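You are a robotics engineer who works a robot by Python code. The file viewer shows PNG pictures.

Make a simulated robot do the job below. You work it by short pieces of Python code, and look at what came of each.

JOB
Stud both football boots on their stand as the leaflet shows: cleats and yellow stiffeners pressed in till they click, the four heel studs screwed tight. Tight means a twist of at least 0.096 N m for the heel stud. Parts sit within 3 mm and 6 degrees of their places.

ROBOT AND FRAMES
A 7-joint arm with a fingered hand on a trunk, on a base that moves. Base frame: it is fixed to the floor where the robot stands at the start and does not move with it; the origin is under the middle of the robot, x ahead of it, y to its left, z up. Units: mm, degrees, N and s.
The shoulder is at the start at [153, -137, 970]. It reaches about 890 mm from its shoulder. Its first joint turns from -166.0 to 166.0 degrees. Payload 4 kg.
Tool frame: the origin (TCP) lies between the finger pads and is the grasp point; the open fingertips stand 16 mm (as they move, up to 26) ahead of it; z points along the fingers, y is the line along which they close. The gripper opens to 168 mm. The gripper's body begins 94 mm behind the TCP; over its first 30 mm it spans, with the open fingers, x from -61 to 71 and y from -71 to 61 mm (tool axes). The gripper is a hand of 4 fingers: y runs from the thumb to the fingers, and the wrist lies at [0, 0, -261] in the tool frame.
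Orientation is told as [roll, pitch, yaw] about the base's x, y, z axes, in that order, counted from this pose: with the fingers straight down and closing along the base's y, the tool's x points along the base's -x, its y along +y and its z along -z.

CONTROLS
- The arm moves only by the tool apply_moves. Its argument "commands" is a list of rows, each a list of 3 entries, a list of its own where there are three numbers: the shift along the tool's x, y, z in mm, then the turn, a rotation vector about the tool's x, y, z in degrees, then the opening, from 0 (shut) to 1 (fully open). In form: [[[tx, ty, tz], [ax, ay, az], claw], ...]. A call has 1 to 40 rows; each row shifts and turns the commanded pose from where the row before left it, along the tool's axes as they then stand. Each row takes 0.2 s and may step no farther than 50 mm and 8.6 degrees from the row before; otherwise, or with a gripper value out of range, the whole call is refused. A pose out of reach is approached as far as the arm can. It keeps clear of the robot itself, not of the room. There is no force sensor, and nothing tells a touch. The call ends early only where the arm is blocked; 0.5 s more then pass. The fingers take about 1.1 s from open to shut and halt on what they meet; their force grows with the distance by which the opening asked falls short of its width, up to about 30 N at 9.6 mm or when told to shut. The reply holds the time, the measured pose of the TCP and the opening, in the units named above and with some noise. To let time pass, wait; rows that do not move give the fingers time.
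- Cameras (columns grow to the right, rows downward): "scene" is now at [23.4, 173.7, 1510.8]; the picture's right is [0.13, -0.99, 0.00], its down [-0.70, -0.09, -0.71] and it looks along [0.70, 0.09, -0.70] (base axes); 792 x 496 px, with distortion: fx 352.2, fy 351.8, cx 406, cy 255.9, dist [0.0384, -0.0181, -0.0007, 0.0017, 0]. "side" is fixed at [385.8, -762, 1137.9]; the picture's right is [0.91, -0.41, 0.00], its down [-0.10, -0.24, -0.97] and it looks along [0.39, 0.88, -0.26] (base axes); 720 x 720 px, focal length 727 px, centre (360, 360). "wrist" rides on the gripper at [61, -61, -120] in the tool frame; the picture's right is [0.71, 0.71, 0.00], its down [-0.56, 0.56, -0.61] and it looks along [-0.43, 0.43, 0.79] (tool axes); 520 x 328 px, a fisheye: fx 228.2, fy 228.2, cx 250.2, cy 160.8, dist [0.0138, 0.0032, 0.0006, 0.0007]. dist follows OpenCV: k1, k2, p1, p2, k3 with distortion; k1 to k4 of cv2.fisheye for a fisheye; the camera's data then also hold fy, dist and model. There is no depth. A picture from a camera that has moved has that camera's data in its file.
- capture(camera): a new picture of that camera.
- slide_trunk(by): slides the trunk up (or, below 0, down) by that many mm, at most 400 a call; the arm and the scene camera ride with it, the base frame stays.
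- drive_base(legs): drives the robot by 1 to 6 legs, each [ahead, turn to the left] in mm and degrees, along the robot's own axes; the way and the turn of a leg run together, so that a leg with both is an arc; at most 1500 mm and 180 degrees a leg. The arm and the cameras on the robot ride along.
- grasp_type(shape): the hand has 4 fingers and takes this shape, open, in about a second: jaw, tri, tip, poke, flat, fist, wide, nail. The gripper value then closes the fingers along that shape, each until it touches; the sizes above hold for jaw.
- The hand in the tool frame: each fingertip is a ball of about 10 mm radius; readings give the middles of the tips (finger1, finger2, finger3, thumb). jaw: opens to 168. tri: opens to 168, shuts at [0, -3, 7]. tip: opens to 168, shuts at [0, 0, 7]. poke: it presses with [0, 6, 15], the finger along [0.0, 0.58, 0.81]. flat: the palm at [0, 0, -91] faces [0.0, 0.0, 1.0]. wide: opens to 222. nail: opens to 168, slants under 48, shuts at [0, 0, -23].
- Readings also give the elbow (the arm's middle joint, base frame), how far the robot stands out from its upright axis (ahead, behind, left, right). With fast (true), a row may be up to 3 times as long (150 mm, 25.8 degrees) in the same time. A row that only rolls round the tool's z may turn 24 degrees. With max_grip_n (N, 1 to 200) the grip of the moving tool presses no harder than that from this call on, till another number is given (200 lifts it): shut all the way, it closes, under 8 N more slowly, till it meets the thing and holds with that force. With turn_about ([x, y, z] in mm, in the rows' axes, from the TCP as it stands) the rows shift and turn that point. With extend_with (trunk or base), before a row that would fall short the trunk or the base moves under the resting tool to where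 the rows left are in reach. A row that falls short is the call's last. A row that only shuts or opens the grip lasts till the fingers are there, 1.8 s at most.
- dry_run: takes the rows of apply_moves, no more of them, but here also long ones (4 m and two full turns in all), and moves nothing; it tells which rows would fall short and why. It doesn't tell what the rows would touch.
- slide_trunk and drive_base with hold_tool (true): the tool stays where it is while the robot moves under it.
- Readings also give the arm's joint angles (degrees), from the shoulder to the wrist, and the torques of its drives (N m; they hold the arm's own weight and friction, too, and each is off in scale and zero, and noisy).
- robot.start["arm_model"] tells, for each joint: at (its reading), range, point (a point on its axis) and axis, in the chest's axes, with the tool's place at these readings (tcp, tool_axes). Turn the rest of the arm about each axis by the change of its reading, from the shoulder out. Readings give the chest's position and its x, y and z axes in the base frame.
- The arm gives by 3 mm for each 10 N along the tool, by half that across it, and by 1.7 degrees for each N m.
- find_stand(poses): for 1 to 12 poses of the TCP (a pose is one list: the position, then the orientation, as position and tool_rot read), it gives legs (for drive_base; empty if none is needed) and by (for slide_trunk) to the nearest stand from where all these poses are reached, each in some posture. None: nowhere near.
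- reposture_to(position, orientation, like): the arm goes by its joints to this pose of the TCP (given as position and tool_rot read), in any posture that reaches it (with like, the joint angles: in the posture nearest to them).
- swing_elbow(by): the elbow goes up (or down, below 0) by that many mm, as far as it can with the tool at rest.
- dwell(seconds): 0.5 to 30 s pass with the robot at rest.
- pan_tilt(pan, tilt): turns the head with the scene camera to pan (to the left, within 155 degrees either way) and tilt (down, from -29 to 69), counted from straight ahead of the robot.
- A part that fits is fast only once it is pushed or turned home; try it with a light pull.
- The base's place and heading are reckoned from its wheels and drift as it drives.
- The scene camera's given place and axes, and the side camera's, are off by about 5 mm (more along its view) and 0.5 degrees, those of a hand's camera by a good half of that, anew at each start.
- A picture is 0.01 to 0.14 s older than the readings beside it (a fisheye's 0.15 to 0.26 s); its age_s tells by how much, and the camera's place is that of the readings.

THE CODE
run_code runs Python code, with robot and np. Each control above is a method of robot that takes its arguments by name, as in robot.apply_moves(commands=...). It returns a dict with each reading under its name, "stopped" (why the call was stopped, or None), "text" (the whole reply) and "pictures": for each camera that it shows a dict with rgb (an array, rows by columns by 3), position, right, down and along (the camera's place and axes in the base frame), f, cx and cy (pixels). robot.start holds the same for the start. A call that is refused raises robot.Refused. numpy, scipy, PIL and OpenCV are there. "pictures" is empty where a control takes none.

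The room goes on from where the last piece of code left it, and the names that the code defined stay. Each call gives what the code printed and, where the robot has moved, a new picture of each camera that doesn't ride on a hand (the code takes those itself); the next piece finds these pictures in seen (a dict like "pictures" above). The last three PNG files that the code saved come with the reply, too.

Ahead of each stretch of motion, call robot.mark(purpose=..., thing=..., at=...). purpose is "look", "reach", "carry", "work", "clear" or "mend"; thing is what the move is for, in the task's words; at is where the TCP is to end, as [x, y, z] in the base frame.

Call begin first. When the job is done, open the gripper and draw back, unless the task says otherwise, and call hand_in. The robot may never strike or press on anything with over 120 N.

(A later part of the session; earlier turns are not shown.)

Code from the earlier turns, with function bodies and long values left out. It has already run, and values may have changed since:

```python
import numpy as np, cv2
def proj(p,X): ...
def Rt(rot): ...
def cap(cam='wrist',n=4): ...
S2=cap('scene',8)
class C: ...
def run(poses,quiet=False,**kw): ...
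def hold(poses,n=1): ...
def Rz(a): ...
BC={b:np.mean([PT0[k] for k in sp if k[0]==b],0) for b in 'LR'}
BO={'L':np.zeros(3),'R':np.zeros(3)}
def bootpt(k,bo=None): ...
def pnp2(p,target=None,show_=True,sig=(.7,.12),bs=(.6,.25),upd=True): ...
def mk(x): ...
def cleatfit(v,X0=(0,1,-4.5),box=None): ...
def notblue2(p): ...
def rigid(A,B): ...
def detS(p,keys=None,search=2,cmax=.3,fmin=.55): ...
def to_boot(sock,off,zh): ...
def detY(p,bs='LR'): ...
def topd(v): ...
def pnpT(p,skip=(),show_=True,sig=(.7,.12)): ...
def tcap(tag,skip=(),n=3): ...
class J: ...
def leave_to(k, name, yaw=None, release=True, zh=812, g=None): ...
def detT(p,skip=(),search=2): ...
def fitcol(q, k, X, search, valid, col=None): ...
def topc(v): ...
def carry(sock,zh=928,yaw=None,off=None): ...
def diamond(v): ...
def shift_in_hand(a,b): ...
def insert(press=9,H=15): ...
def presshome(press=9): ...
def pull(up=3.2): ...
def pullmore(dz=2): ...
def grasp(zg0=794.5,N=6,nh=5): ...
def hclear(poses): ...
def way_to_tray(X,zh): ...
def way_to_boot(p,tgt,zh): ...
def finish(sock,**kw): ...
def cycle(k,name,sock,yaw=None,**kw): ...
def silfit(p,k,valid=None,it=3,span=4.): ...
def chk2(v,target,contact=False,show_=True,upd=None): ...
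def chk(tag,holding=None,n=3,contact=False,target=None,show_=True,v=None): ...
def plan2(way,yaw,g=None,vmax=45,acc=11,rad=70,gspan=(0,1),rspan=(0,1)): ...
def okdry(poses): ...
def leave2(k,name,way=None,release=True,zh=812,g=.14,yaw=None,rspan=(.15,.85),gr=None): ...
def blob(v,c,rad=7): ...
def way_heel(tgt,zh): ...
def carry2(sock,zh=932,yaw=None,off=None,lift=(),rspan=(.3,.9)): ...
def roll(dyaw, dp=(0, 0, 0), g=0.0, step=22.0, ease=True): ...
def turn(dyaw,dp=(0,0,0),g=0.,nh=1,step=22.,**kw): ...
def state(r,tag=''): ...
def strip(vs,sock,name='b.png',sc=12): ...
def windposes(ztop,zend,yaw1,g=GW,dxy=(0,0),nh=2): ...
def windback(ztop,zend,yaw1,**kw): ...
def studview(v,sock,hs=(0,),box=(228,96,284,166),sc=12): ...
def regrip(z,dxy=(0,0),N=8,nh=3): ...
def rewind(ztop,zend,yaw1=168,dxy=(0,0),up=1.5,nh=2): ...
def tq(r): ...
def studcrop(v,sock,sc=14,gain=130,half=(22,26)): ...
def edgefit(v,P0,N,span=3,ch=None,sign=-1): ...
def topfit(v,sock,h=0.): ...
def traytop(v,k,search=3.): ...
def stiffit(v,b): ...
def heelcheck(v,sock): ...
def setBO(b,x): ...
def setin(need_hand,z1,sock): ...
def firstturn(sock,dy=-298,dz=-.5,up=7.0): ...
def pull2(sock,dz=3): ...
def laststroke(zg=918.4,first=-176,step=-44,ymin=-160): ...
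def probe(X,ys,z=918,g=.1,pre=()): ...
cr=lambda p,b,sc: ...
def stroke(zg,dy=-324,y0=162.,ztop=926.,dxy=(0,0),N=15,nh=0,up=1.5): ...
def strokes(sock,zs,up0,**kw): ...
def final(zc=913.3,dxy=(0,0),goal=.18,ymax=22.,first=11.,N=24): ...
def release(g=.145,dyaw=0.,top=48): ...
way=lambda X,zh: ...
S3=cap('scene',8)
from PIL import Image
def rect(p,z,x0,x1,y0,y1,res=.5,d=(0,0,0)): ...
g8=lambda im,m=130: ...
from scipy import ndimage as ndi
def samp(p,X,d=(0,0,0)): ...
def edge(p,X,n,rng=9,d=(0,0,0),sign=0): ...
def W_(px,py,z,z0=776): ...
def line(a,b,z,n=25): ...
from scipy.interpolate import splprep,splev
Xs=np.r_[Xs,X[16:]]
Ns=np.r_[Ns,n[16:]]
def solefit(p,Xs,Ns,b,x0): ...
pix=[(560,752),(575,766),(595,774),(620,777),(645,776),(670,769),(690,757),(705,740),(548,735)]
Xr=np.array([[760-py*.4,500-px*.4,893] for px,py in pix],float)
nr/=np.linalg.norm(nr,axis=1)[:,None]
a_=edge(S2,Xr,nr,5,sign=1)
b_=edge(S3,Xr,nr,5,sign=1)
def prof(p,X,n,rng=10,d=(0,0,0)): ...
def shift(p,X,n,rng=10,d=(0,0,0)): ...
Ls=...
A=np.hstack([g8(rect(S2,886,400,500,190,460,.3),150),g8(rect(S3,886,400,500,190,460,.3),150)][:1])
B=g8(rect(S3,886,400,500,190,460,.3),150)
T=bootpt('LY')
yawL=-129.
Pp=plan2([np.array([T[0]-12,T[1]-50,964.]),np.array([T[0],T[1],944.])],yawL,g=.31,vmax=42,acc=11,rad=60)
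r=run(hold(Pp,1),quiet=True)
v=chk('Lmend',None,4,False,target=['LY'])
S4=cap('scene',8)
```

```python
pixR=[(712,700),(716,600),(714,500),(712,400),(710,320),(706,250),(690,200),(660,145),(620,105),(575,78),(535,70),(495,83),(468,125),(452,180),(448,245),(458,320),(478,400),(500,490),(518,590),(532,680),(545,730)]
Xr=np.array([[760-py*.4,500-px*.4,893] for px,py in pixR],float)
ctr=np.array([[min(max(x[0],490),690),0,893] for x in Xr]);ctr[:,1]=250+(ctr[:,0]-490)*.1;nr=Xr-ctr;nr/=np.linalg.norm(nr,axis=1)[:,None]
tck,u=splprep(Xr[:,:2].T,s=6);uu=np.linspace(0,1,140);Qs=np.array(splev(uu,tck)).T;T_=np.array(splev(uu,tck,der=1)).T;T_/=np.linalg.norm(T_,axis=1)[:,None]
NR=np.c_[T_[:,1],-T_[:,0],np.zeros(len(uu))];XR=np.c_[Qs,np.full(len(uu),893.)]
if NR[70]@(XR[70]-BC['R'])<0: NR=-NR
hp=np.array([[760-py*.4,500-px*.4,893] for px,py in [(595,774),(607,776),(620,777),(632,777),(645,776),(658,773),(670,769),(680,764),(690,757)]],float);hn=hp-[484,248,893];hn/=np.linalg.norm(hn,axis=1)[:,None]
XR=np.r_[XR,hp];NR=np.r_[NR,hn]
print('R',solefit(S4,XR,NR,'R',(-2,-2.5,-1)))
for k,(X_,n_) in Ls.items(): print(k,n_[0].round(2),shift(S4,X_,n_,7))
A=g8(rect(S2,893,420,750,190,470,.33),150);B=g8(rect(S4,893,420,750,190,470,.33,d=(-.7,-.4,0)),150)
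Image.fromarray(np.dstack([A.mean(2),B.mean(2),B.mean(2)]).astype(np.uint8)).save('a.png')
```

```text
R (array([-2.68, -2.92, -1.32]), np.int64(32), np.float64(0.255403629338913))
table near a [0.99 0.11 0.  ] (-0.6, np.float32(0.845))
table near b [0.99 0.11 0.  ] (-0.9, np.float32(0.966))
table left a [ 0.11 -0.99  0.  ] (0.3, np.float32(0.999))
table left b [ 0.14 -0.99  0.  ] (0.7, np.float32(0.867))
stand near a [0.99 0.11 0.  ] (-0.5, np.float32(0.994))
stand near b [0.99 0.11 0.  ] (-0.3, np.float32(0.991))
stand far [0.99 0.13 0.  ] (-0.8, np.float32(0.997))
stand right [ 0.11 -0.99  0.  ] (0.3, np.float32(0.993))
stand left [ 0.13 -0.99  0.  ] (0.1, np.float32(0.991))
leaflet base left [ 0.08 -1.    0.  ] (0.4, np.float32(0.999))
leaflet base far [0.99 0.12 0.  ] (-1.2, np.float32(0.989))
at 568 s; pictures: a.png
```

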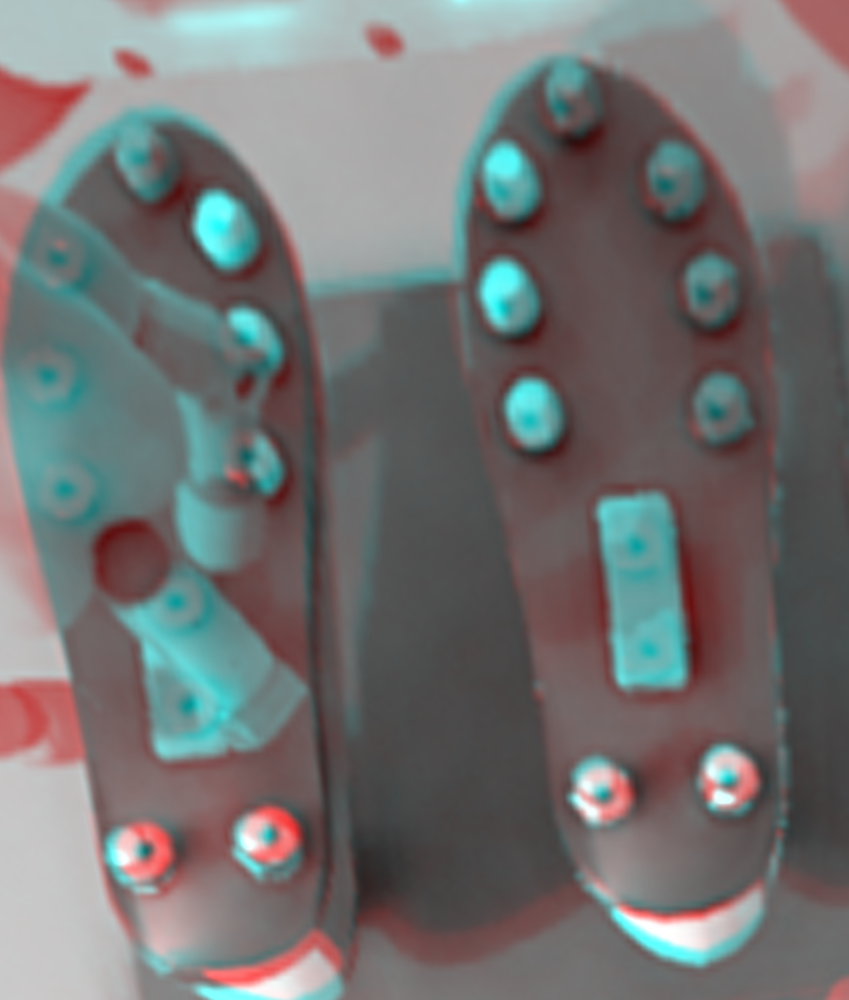

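```python
p0=C.p+[2.5,2.3,0];R=C.R.copy()
robot.mark(purpose='mend',thing='left football boot',at=[float(p0[0]+5.8),float(p0[1]+1.7),919.])
P=lambda z,g:(np.r_[p0[:2],z],R,g)
r=run([P(937,.31),P(927,.31),P(921,.31),P(919,.31),P(919,0.),P(919,0.)],quiet=True,max_grip_n=14);state(r,'grip');print(r['fingertips'])
d=np.array([5.8,1.7,0]);Pp=[(C.p+d*s,Rt([0,0,C.yaw+1.2*s]),0.) for s in (.25,.65,1,1)]
r=run(Pp,quiet=True);C.yaw+=1.2;state(r,'slid');print(r['fingertips'])
S5=cap('scene',8)
print('L',solefit(S5,Xs,Ns,'L',(-1,-.7,-.2)))
v=chk('Lslid',None,4,True,target=['LY'])
A=g8(rect(S2,893,420,750,190,470,.33),150);B=g8(rect(S5,893,420,750,190,470,.33,d=(-.7,-.4,0)),150)
Image.fromarray(np.hstack([B,np.dstack([A.mean(2),B.mean(2),B.mean(2)]).astype(np.uint8)])).save('a.png')
Image.fromarray(g8(cv2.resize(v['rgbf'],None,fx=3,fy=3,interpolation=cv2.INTER_CUBIC),190)).save('b.png')
```

```text
grip t 571.5 yaw -129 cmd z 919.0 F [ 0.7 -0.6 -1.2] meas-cmd [-0.9  0.1 -1.6] tq7 0.06 q [12.4, -93.2, 35.5, 86.0, -0.2, 58.2, 119.8] tips r [20.9, 27.4, 27.6, 20.7]
[[20.9, -0.1, 4.9], [-0.2, 27.4, 6.1], [-27.6, -0.3, 6.1], [0.0, -20.7, 4.6]]
slid t 572.8 yaw -128 cmd z 919.0 F [-2.4 -2.6  5.5] meas-cmd [-2.  -1.2  0.7] tq7 0.04 q [12.0, -92.2, 35.7, 85.3, -0.6, 58.8, 118.0] tips r [18.0, 24.4, 24.4, 18.7]
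[[18.0, 0.1, 4.2], [-0.8, 24.4, 5.1], [-24.4, -0.4, 4.3], [0.2, -18.7, 4.8]]
L (array([-4.28, -0.2 , -0.11]), np.int64(49), np.float64(0.16066487145628783))
Lslid n 5 rms 0.34 est [532.1  400.84 918.7 ] est-cmd [-2.05 -2.11 -0.3 ] [ 0.34  0.18 -0.01] boots [-4.23 -2.49 -0.45] [-2.02 -3.42 -0.96] rel [ -3.43  -0.87 -21.6 ] sd [0.67 0.64 0.62]
at 573 s; pictures: scene, side, a.png, b.png
```

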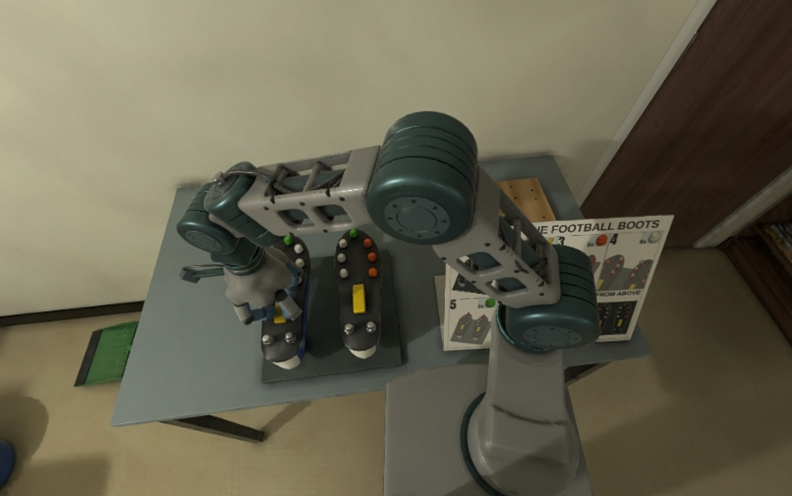

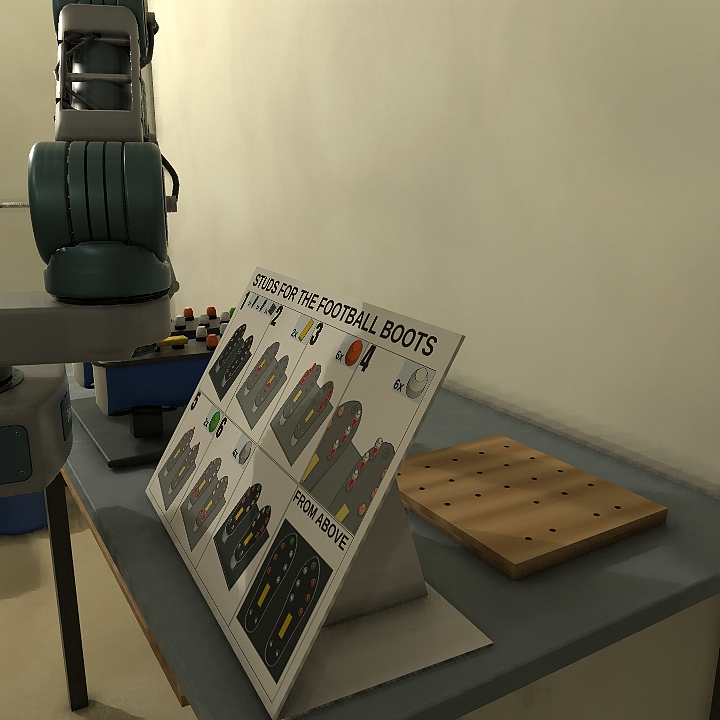

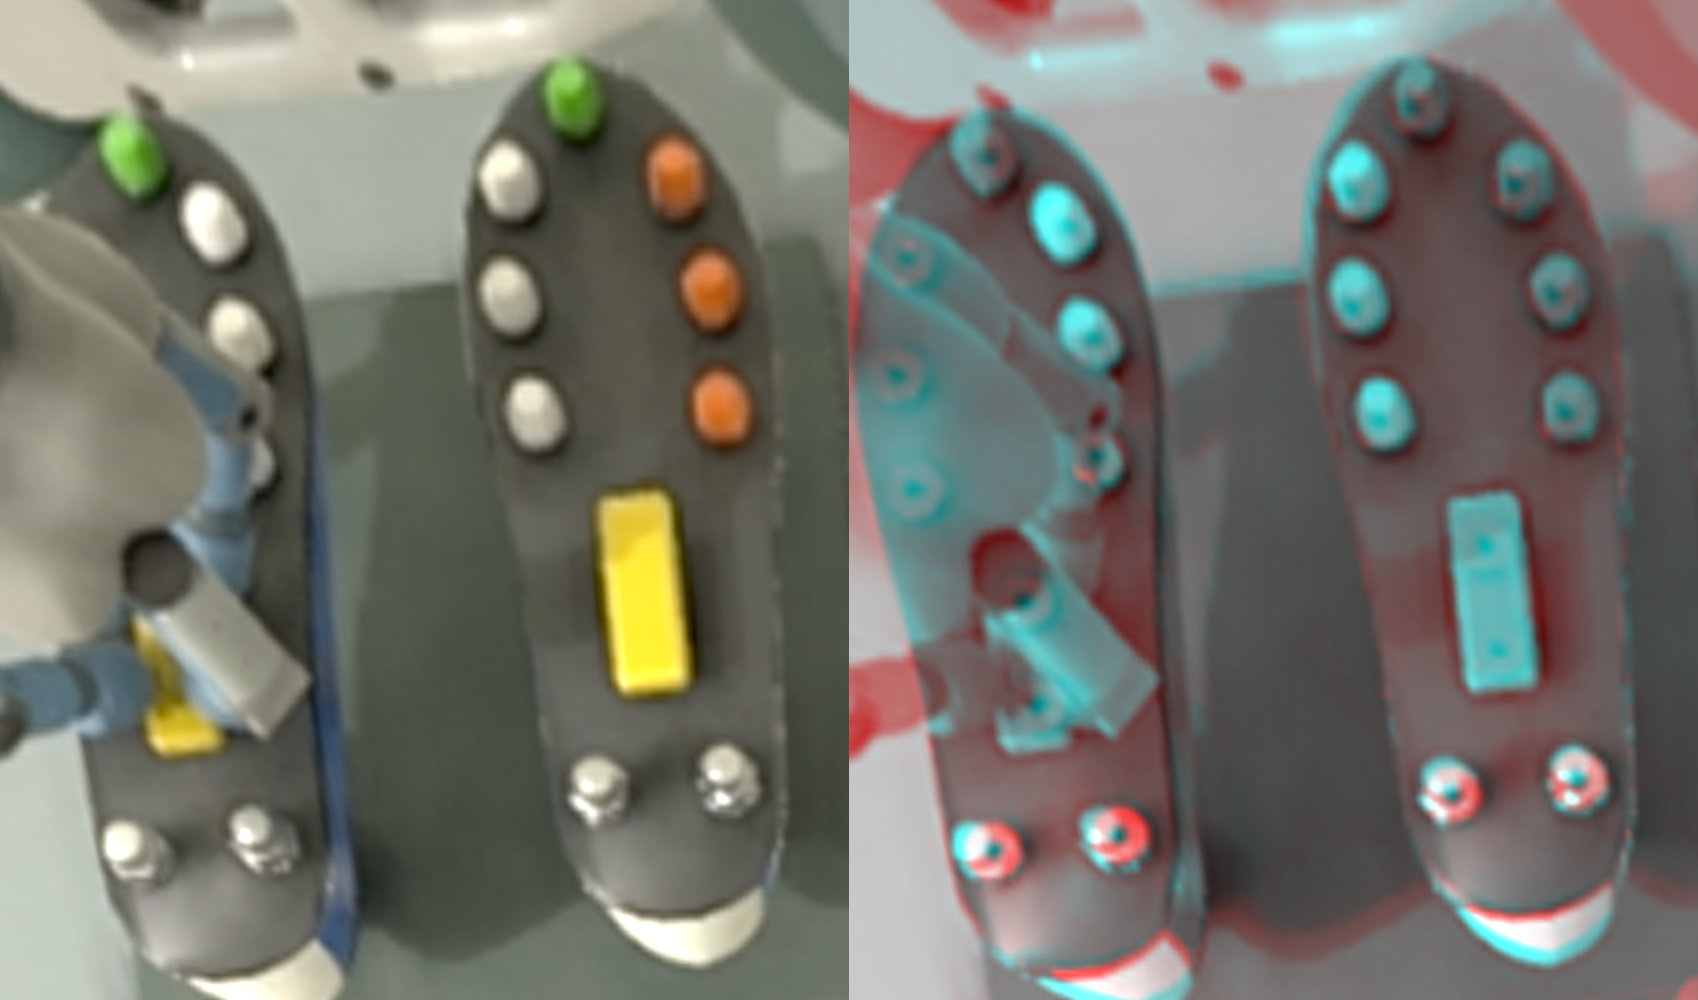

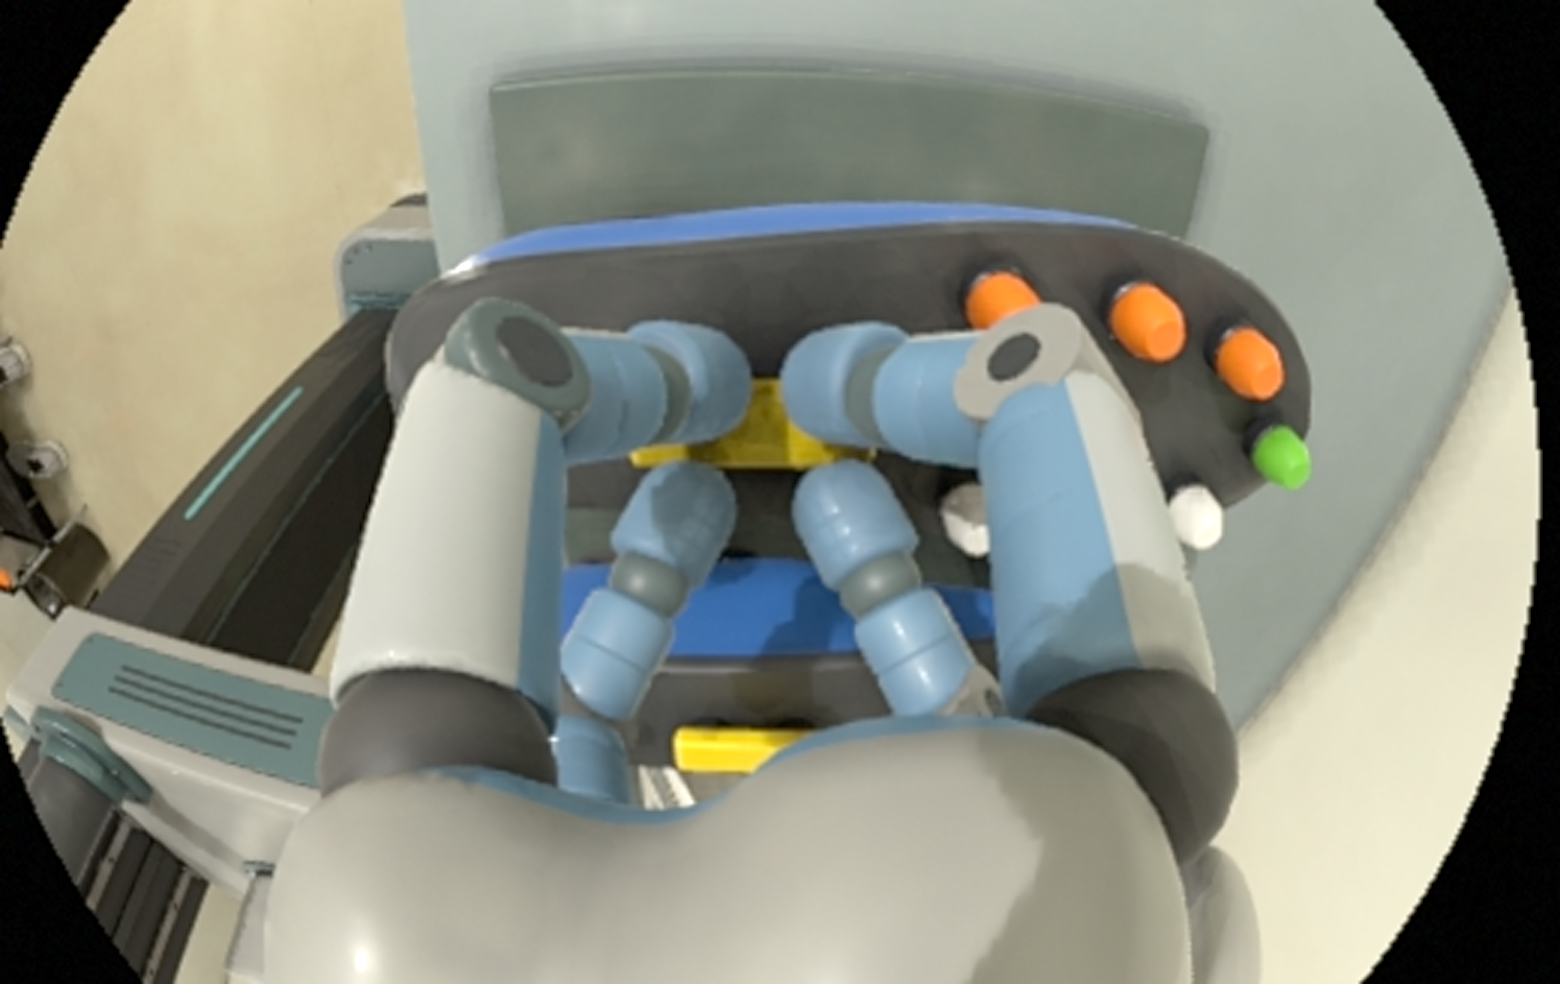

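```python
d=np.array([3.8,-0.1,0]);Pp=[(C.p+d*s,C.R.copy(),0.) for s in (.3,.7,1,1)]
r=run(Pp,quiet=True);state(r,'slid');print(r['fingertips'])
S5=cap('scene',8)
print('L',solefit(S5,Xs,Ns,'L',(-2,-.3,-.1)))
v=chk('Lslid2',None,4,True,target=['LY'])
A=g8(rect(S2,893,410,750,190,470,.33),150);B=g8(rect(S5,893,410,750,190,470,.33,d=(-.7,-.4,0)),150)
Image.fromarray(np.hstack([B,np.dstack([A.mean(2),B.mean(2),B.mean(2)]).astype(np.uint8)])).save('a.png')
```

```text
slid t 573.7 yaw -128 cmd z 919.0 F [-3.2 -1.8  5.6] meas-cmd [-2.2  0.6  1.5] tq7 0.11 q [12.0, -91.7, 35.8, 85.0, -0.7, 58.9, 117.6] tips r [18.0, 24.4, 22.7, 18.7]
[[18.0, 0.1, 4.2], [-0.8, 24.4, 5.1], [-22.7, 0.0, 5.3], [0.2, -18.7, 4.8]]
L (array([-0.44,  0.46,  0.04]), np.int64(51), np.float64(0.21107671134473538))
Lslid2 n 4 rms 0.38 est [534.36 400.71 918.15] est-cmd [-3.58 -2.14 -0.85] [0.28 0.28 0.15] boots [-3.14 -1.97 -0.41] [-2.28 -3.46 -0.95] rel [ -4.6   -0.27 -21.05] sd [0.93 0.78 0.83]
at 574 s; pictures: scene, side, a.png
```

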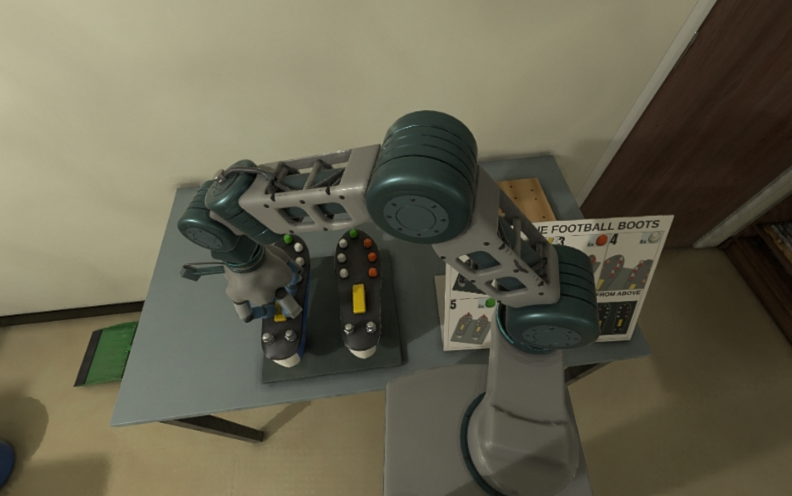

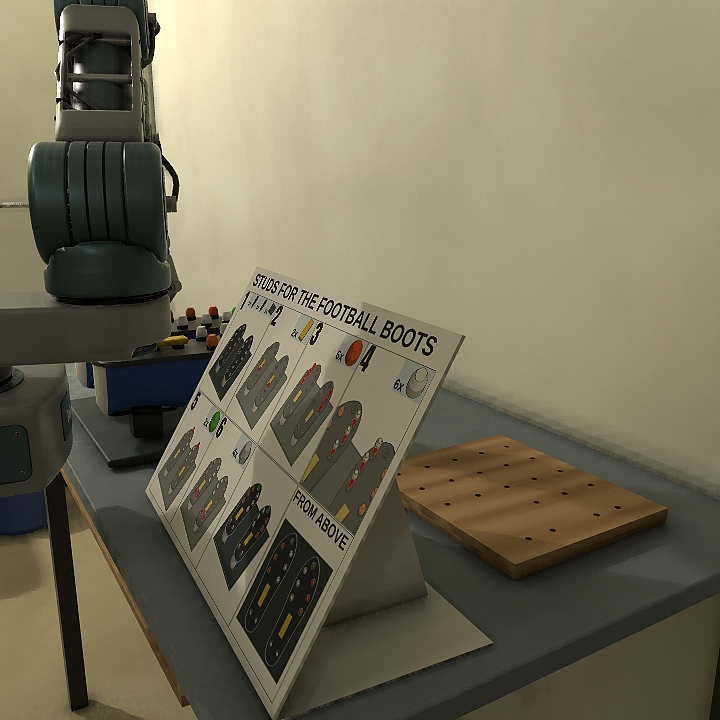

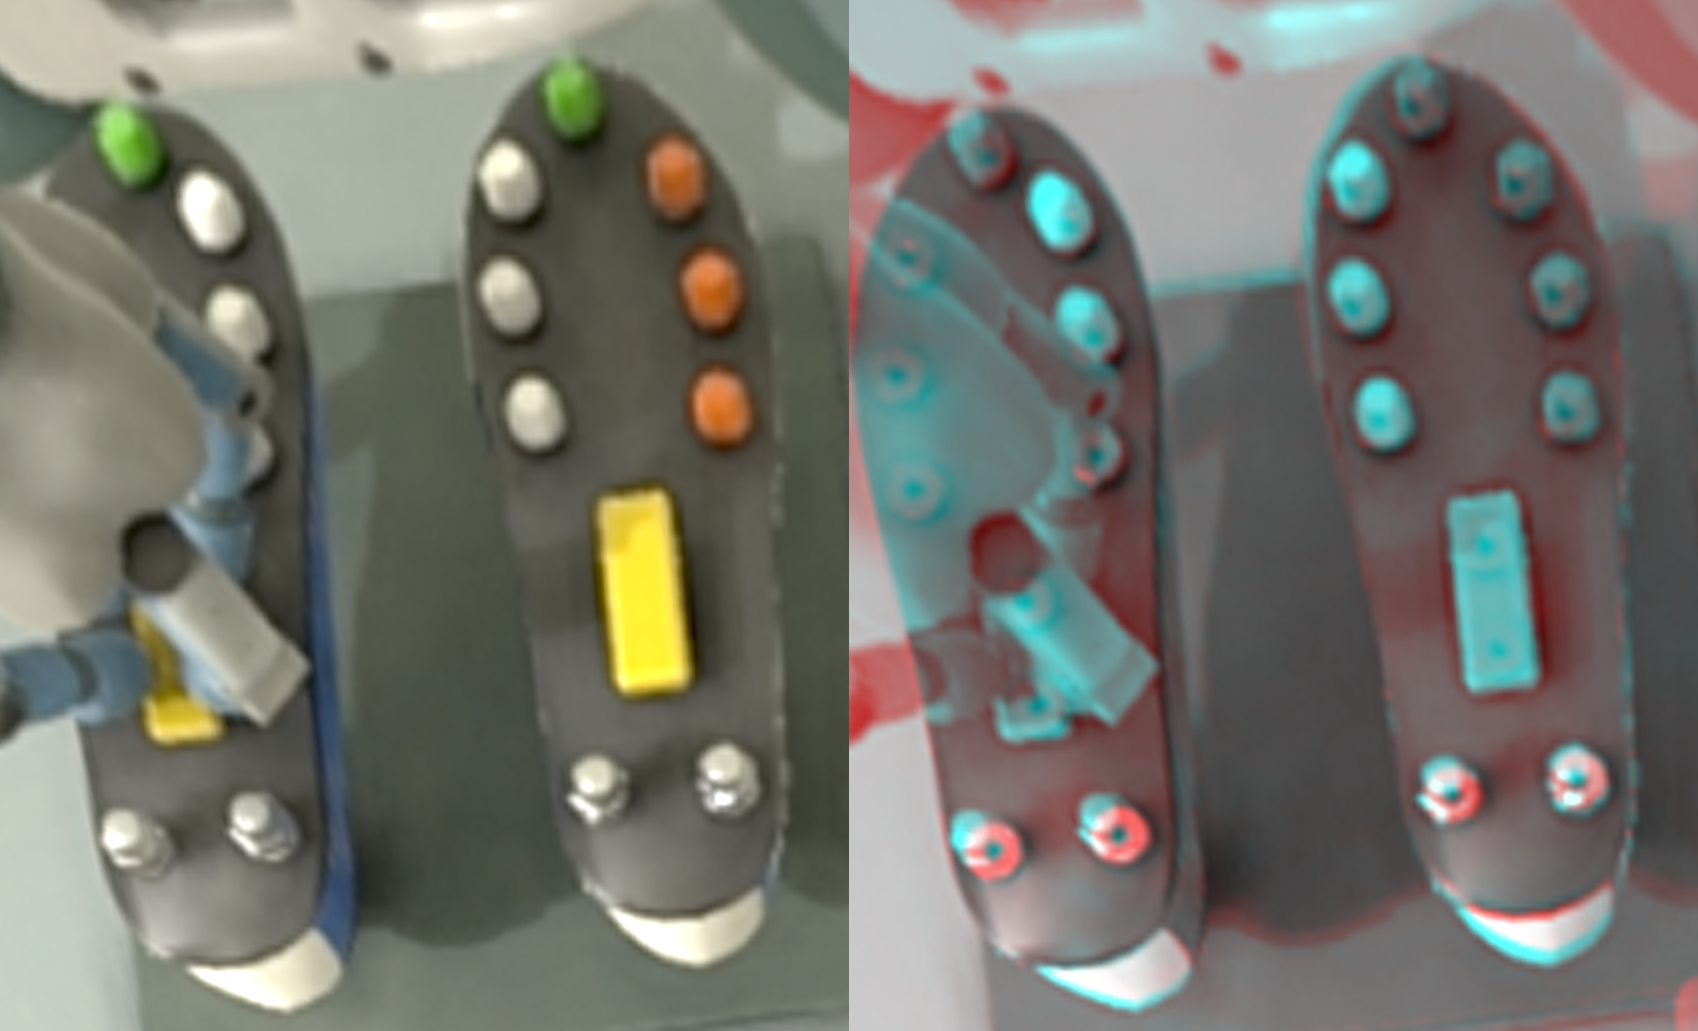

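```python
setBO('L',(0.,0.,0.));setBO('R',(-2.2,-3.1,-1.2));T=bootpt('RY');yawR=-129.3
p=C.p+[-1.2,-.6,0];R=C.R.copy()
robot.mark(purpose='clear',thing='left football boot',at=(p+[0,0,20]).tolist())
r=run([(p+[0,0,2],R,.31),(p+[0,0,8],R,.31),(p+[0,0,20],R,.31)],quiet=True)
robot.mark(purpose='mend',thing='right football boot',at=[float(T[0]),float(T[1]),917.])
Pp=plan2([np.array([p[0]+2,p[1]-18,955.]),np.array([T[0]-3,T[1]+30,955.]),np.array([T[0]+.7,T[1]+.3,943.])],yawR,g=.31,vmax=42,acc=11,rad=40)
for q_ in Pp: print(q_[0].round(1))
okdry(Pp);print(hclear(Pp).min(0))
r=run(hold(Pp,1),quiet=True);C.yaw=yawR;J.ref=r
v=chk('Rmend',None,4,False,target=['RY']);print(stiffit(v,'R'))
S6=cap('scene',8);print('L',solefit(S6,Xs,Ns,'L',(-.5,.3,0)))
Image.fromarray(g8(cv2.resize(v['rgbf'],None,fx=3,fy=3,interpolation=cv2.INTER_CUBIC),190)).save('b.png')
```

```text
[537.6 394.8 945.6]
[539.1 376.8 952.9]
[541.2 347.2 955. ]
[543.8 309.3 954.8]
[546.2 279.7 952.4]
[548.2 260.8 946.7]
[549.4 251.7 943. ]
[140.83  97.77 243.29]
Rmend n 4 rms 0.11 est [548.33 255.09 941.88] est-cmd [-1.06  3.42 -1.12] [0.11 0.01 0.32] boots [0. 0. 0.] [-1.68 -4.57 -1.25] rel [  0.87  -5.15 -44.78] sd [0.26 0.37 0.4 ]
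(array([-1.59, -4.48, -1.16]), np.float64(-0.08172094065102205), array([0.09, 0.14, 0.14, 0.03]), 82)
L (array([-0.29,  0.52,  0.04]), np.int64(111), np.float64(0.2319851398823786))
at 576 s; pictures: scene, side, b.png
```

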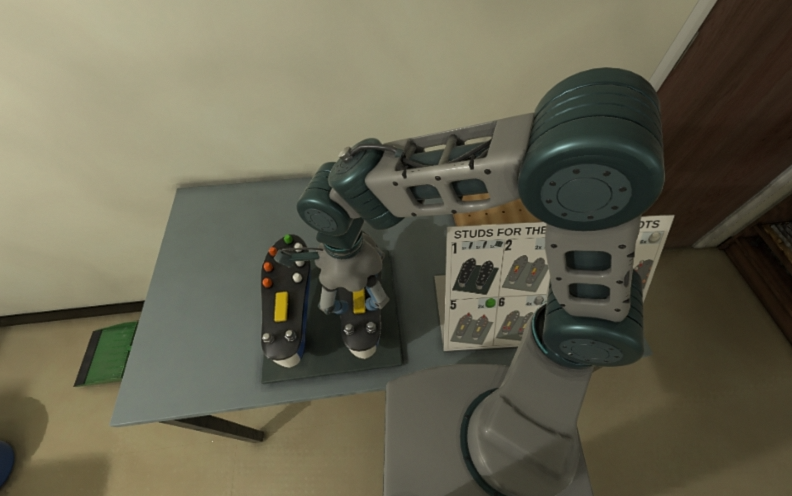

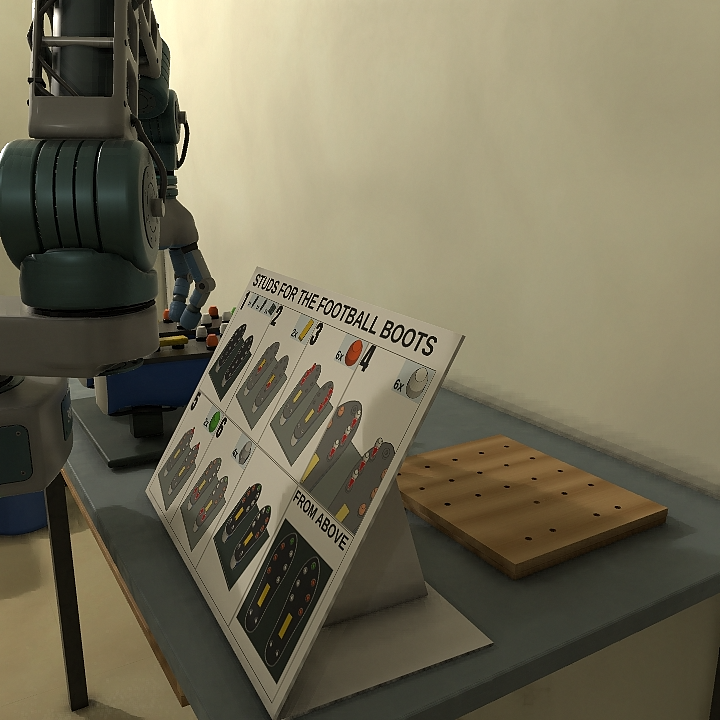

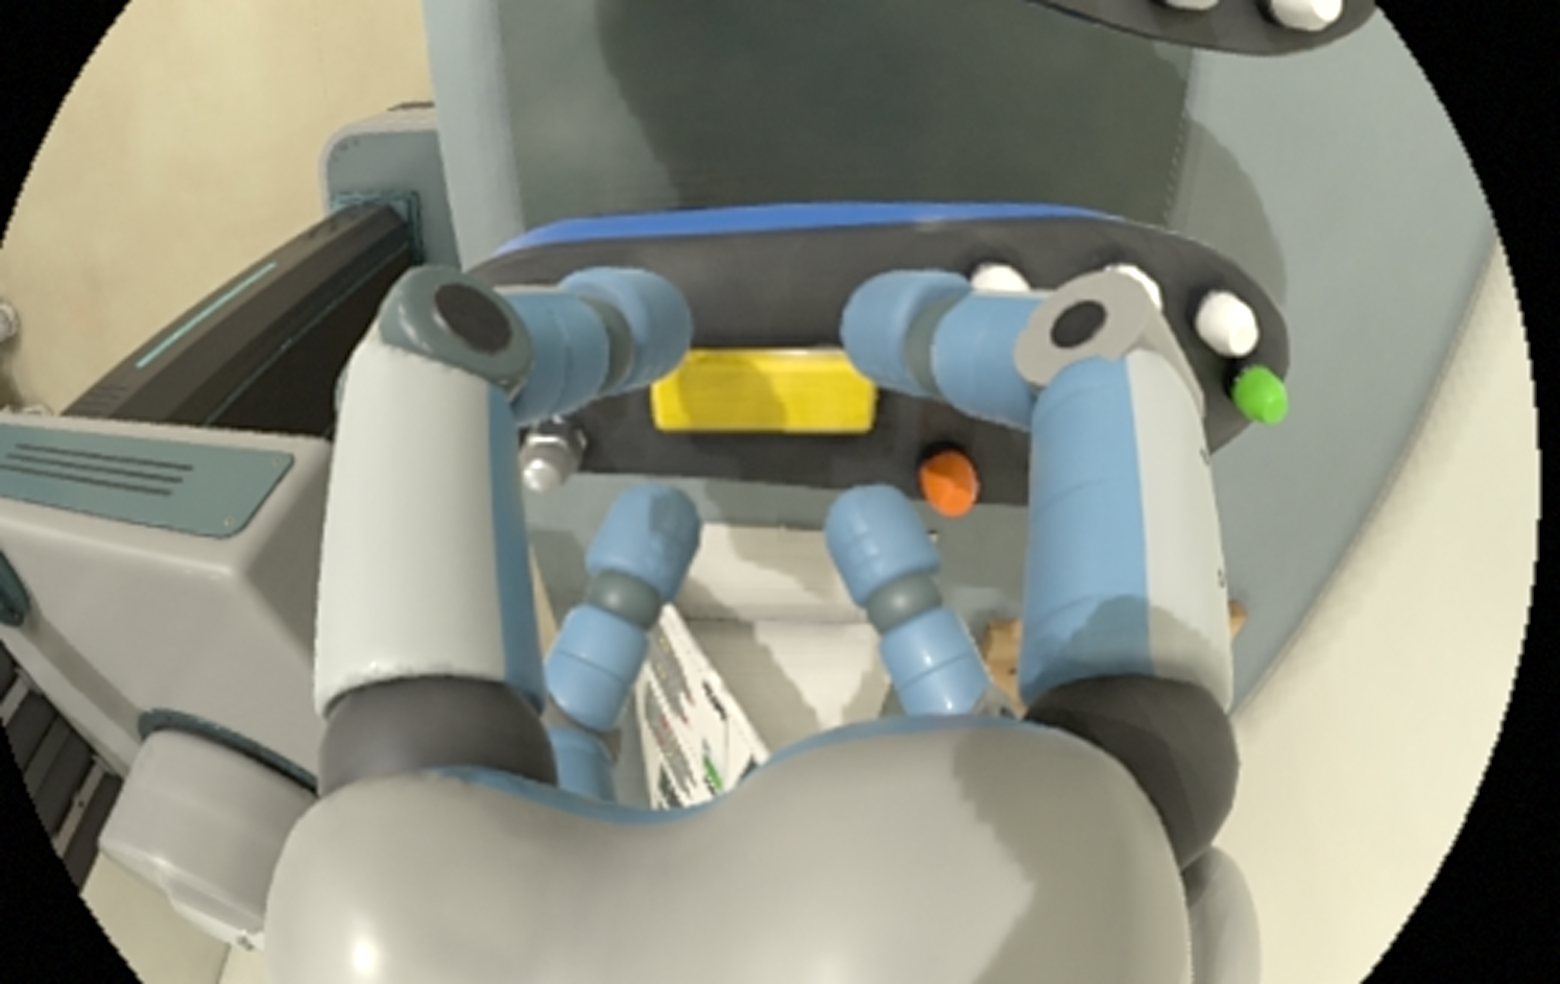

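```python
v=chk('Rmend2',None,4,False,target=['RY']);x_=stiffit(v,'R')[0];print(x_,bootpt('RY',{'R':x_})-v['est'][0], v['reply']['position'],C.p)
```

```text
Rmend2 n 4 rms 0.12 est [548.63 253.94 941.82] est-cmd [-0.76  2.27 -1.18] [0.11 0.01 0.31] boots [-0.  0.  0.] [-1.36 -5.69 -1.27] rel [  0.89  -5.09 -44.72] sd [0.26 0.39 0.43]
Traceback (most recent call last):
  File "code172", line 1, in <module>
    v=chk('Rmend2',None,4,False,target=['RY']);x_=stiffit(v,'R')[0];print(x_,bootpt('RY',{'R':x_})-v['est'][0], v['reply']['position'],C.p)
                                                                                                                ~~~~~~~~~~^^^^^^^^^^^^
KeyError: 'position'
at 576 s; pictures: none, as the robot has not moved
```

```python
print(C.last['position'],C.p)
p0=C.p+[1.2,-4.6,0];R=C.R.copy()
P=lambda z,g:(np.r_[p0[:2],z],R,g)
r=run([P(936,.31),P(926,.31),P(919.5,.31),P(917,.31)]+[P(917,0.)]*5,quiet=True,max_grip_n=14);state(r,'grip');print(r['fingertips'])
S7=cap('scene',8);print('R',solefit(S7,XR,NR,'R',(-2.7,-2.9,-1.3)))
A=g8(rect(S2,893,410,750,190,470,.33),150);B=g8(rect(S7,893,410,750,190,470,.33,d=(-.7,-.4,0)),150)
Image.fromarray(np.hstack([B,np.dstack([A.mean(2),B.mean(2),B.mean(2)]).astype(np.uint8)])).save('a.png')
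v=chk('Rgrip',None,4,True,target=['RY'])
```

```text
[549.3, 252.9, 942.2] [549.39 251.67 943.  ]
grip t 579.3 yaw -129 cmd z 917.0 F [-0.5 -0.  -2.1] meas-cmd [ 0.1  0.5 -2. ] tq7 0.1 q [31.8, -103.2, 19.1, 113.1, -0.1, 47.6, 110.3] tips r [28.5, 21.2, 21.5, 29.2]
[[28.5, 0.1, 6.3], [-0.3, 21.2, 5.2], [-21.5, 0.0, 5.6], [-0.6, -29.2, 5.1]]
R (array([-2.33, -5.15, -2.11]), np.int64(12), np.float64(0.15645282044399328))
Rgrip n 5 rms 0.22 est [549.83 246.4  913.44] est-cmd [-0.75 -0.67 -3.56] [0.09 0.07 0.01] boots [-0.  0.  0.] [-1.27 -5.22 -1.16] rel [ -0.22   2.81 -16.34] sd [0.28 0.35 0.45]
at 579 s; pictures: scene, side, a.png
```

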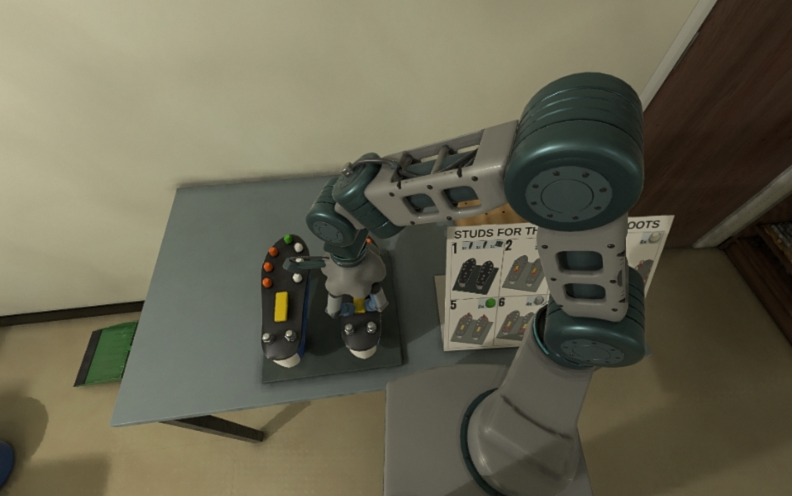

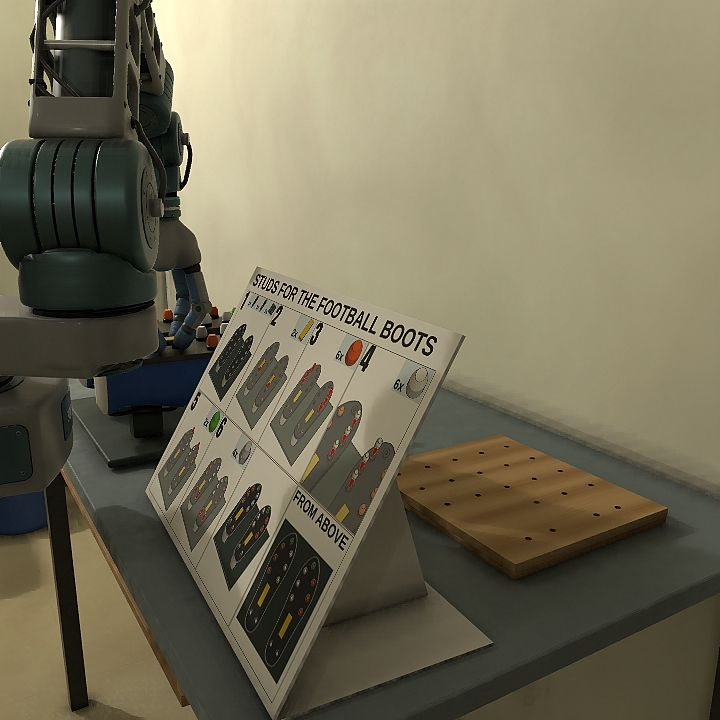

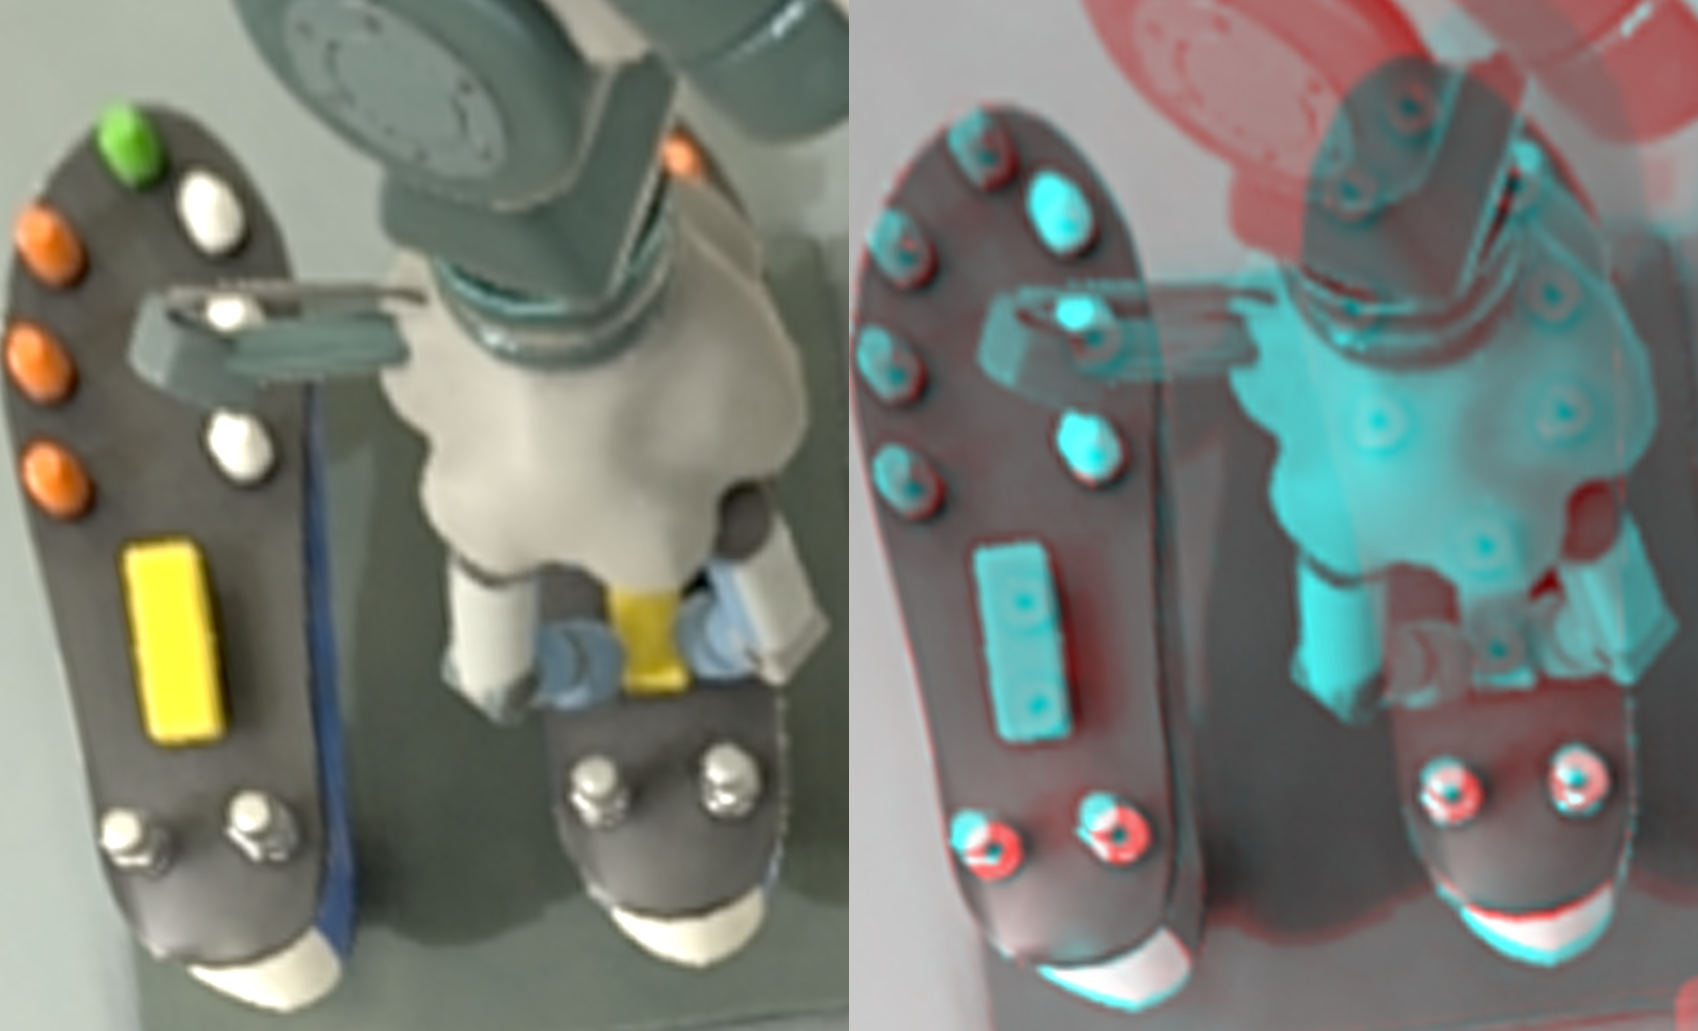

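```python
d=np.array([3.0,1.7,0]);Pp=[(C.p+d*s,Rt([0,0,C.yaw+1.5*s]),0.) for s in (.3,.7,1,1)]
r=run(Pp,quiet=True);C.yaw+=1.5;state(r,'slid');print(r['fingertips'])
S8=cap('scene',8)
def track(pa,pb,c,z,h=12,rng=6):
    A=rect(pa,z,c[0]-h,c[0]+h,c[1]-h,c[1]+h,.2);B=rect(pb,z,c[0]-h-rng,c[0]+h+rng,c[1]-h-rng,c[1]+h+rng,.2)
    M=cv2.matchTemplate(B,A,cv2.TM_CCOEFF_NORMED);i,j=np.unravel_index(M.argmax(),M.shape);return (round(rng-i*.2,1),round(rng-j*.2,1),round(float(M.max()),2))
for k in ('Rh1','Rh2'): print(k,track(S4,S7,bootpt(k),905),track(S4,S8,bootpt(k),905))
v8=chk('Rslid',None,4,True,target=['RY'])
A=g8(rect(S2,893,410,750,190,470,.33),150);B=g8(rect(S8,893,410,750,190,470,.33,d=(-.7,-.4,0)),150)
Image.fromarray(np.hstack([B,np.dstack([A.mean(2),B.mean(2),B.mean(2)]).astype(np.uint8)])).save('a.png')
A=g8(cv2.resize(v['rgbf'],None,fx=3,fy=3,interpolation=cv2.INTER_CUBIC),190);B=g8(cv2.resize(v8['rgbf'],None,fx=3,fy=3,interpolation=cv2.INTER_CUBIC),190)
Image.fromarray(np.dstack([A.mean(2),B.mean(2),B.mean(2)]).astype(np.uint8)).save('b.png')
```

```text
slid t 580.1 yaw -128 cmd z 917.0 F [-1.2 -0.7 -0.9] meas-cmd [-0.2  0.7 -2.7] tq7 -0.01 q [31.3, -102.4, 19.6, 112.4, -0.1, 48.1, 108.6] tips r [28.5, 21.2, 21.5, 29.2]
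[[28.5, 0.1, 6.3], [-0.3, 21.2, 5.2], [-21.5, 0.0, 5.6], [-0.6, -29.2, 5.1]]
Rh1 (np.float64(0.0), np.float64(0.2), 0.98) (np.float64(3.0), np.float64(1.4), 0.96)
Rh2 (np.float64(-0.2), np.float64(-0.4), 0.96) (np.float64(3.6), np.float64(1.2), 0.9)
Rslid n 4 rms 0.32 est [550.59 245.45 914.28] est-cmd [-3.   -3.32 -2.72] [-0.07  0.03 -0.25] boots [ 0. -0. -0.] [-0.72 -4.97 -0.77] rel [ -0.38   3.64 -17.18] sd [0.81 0.75 0.72]
at 580 s; pictures: scene, side, a.png, b.png
```

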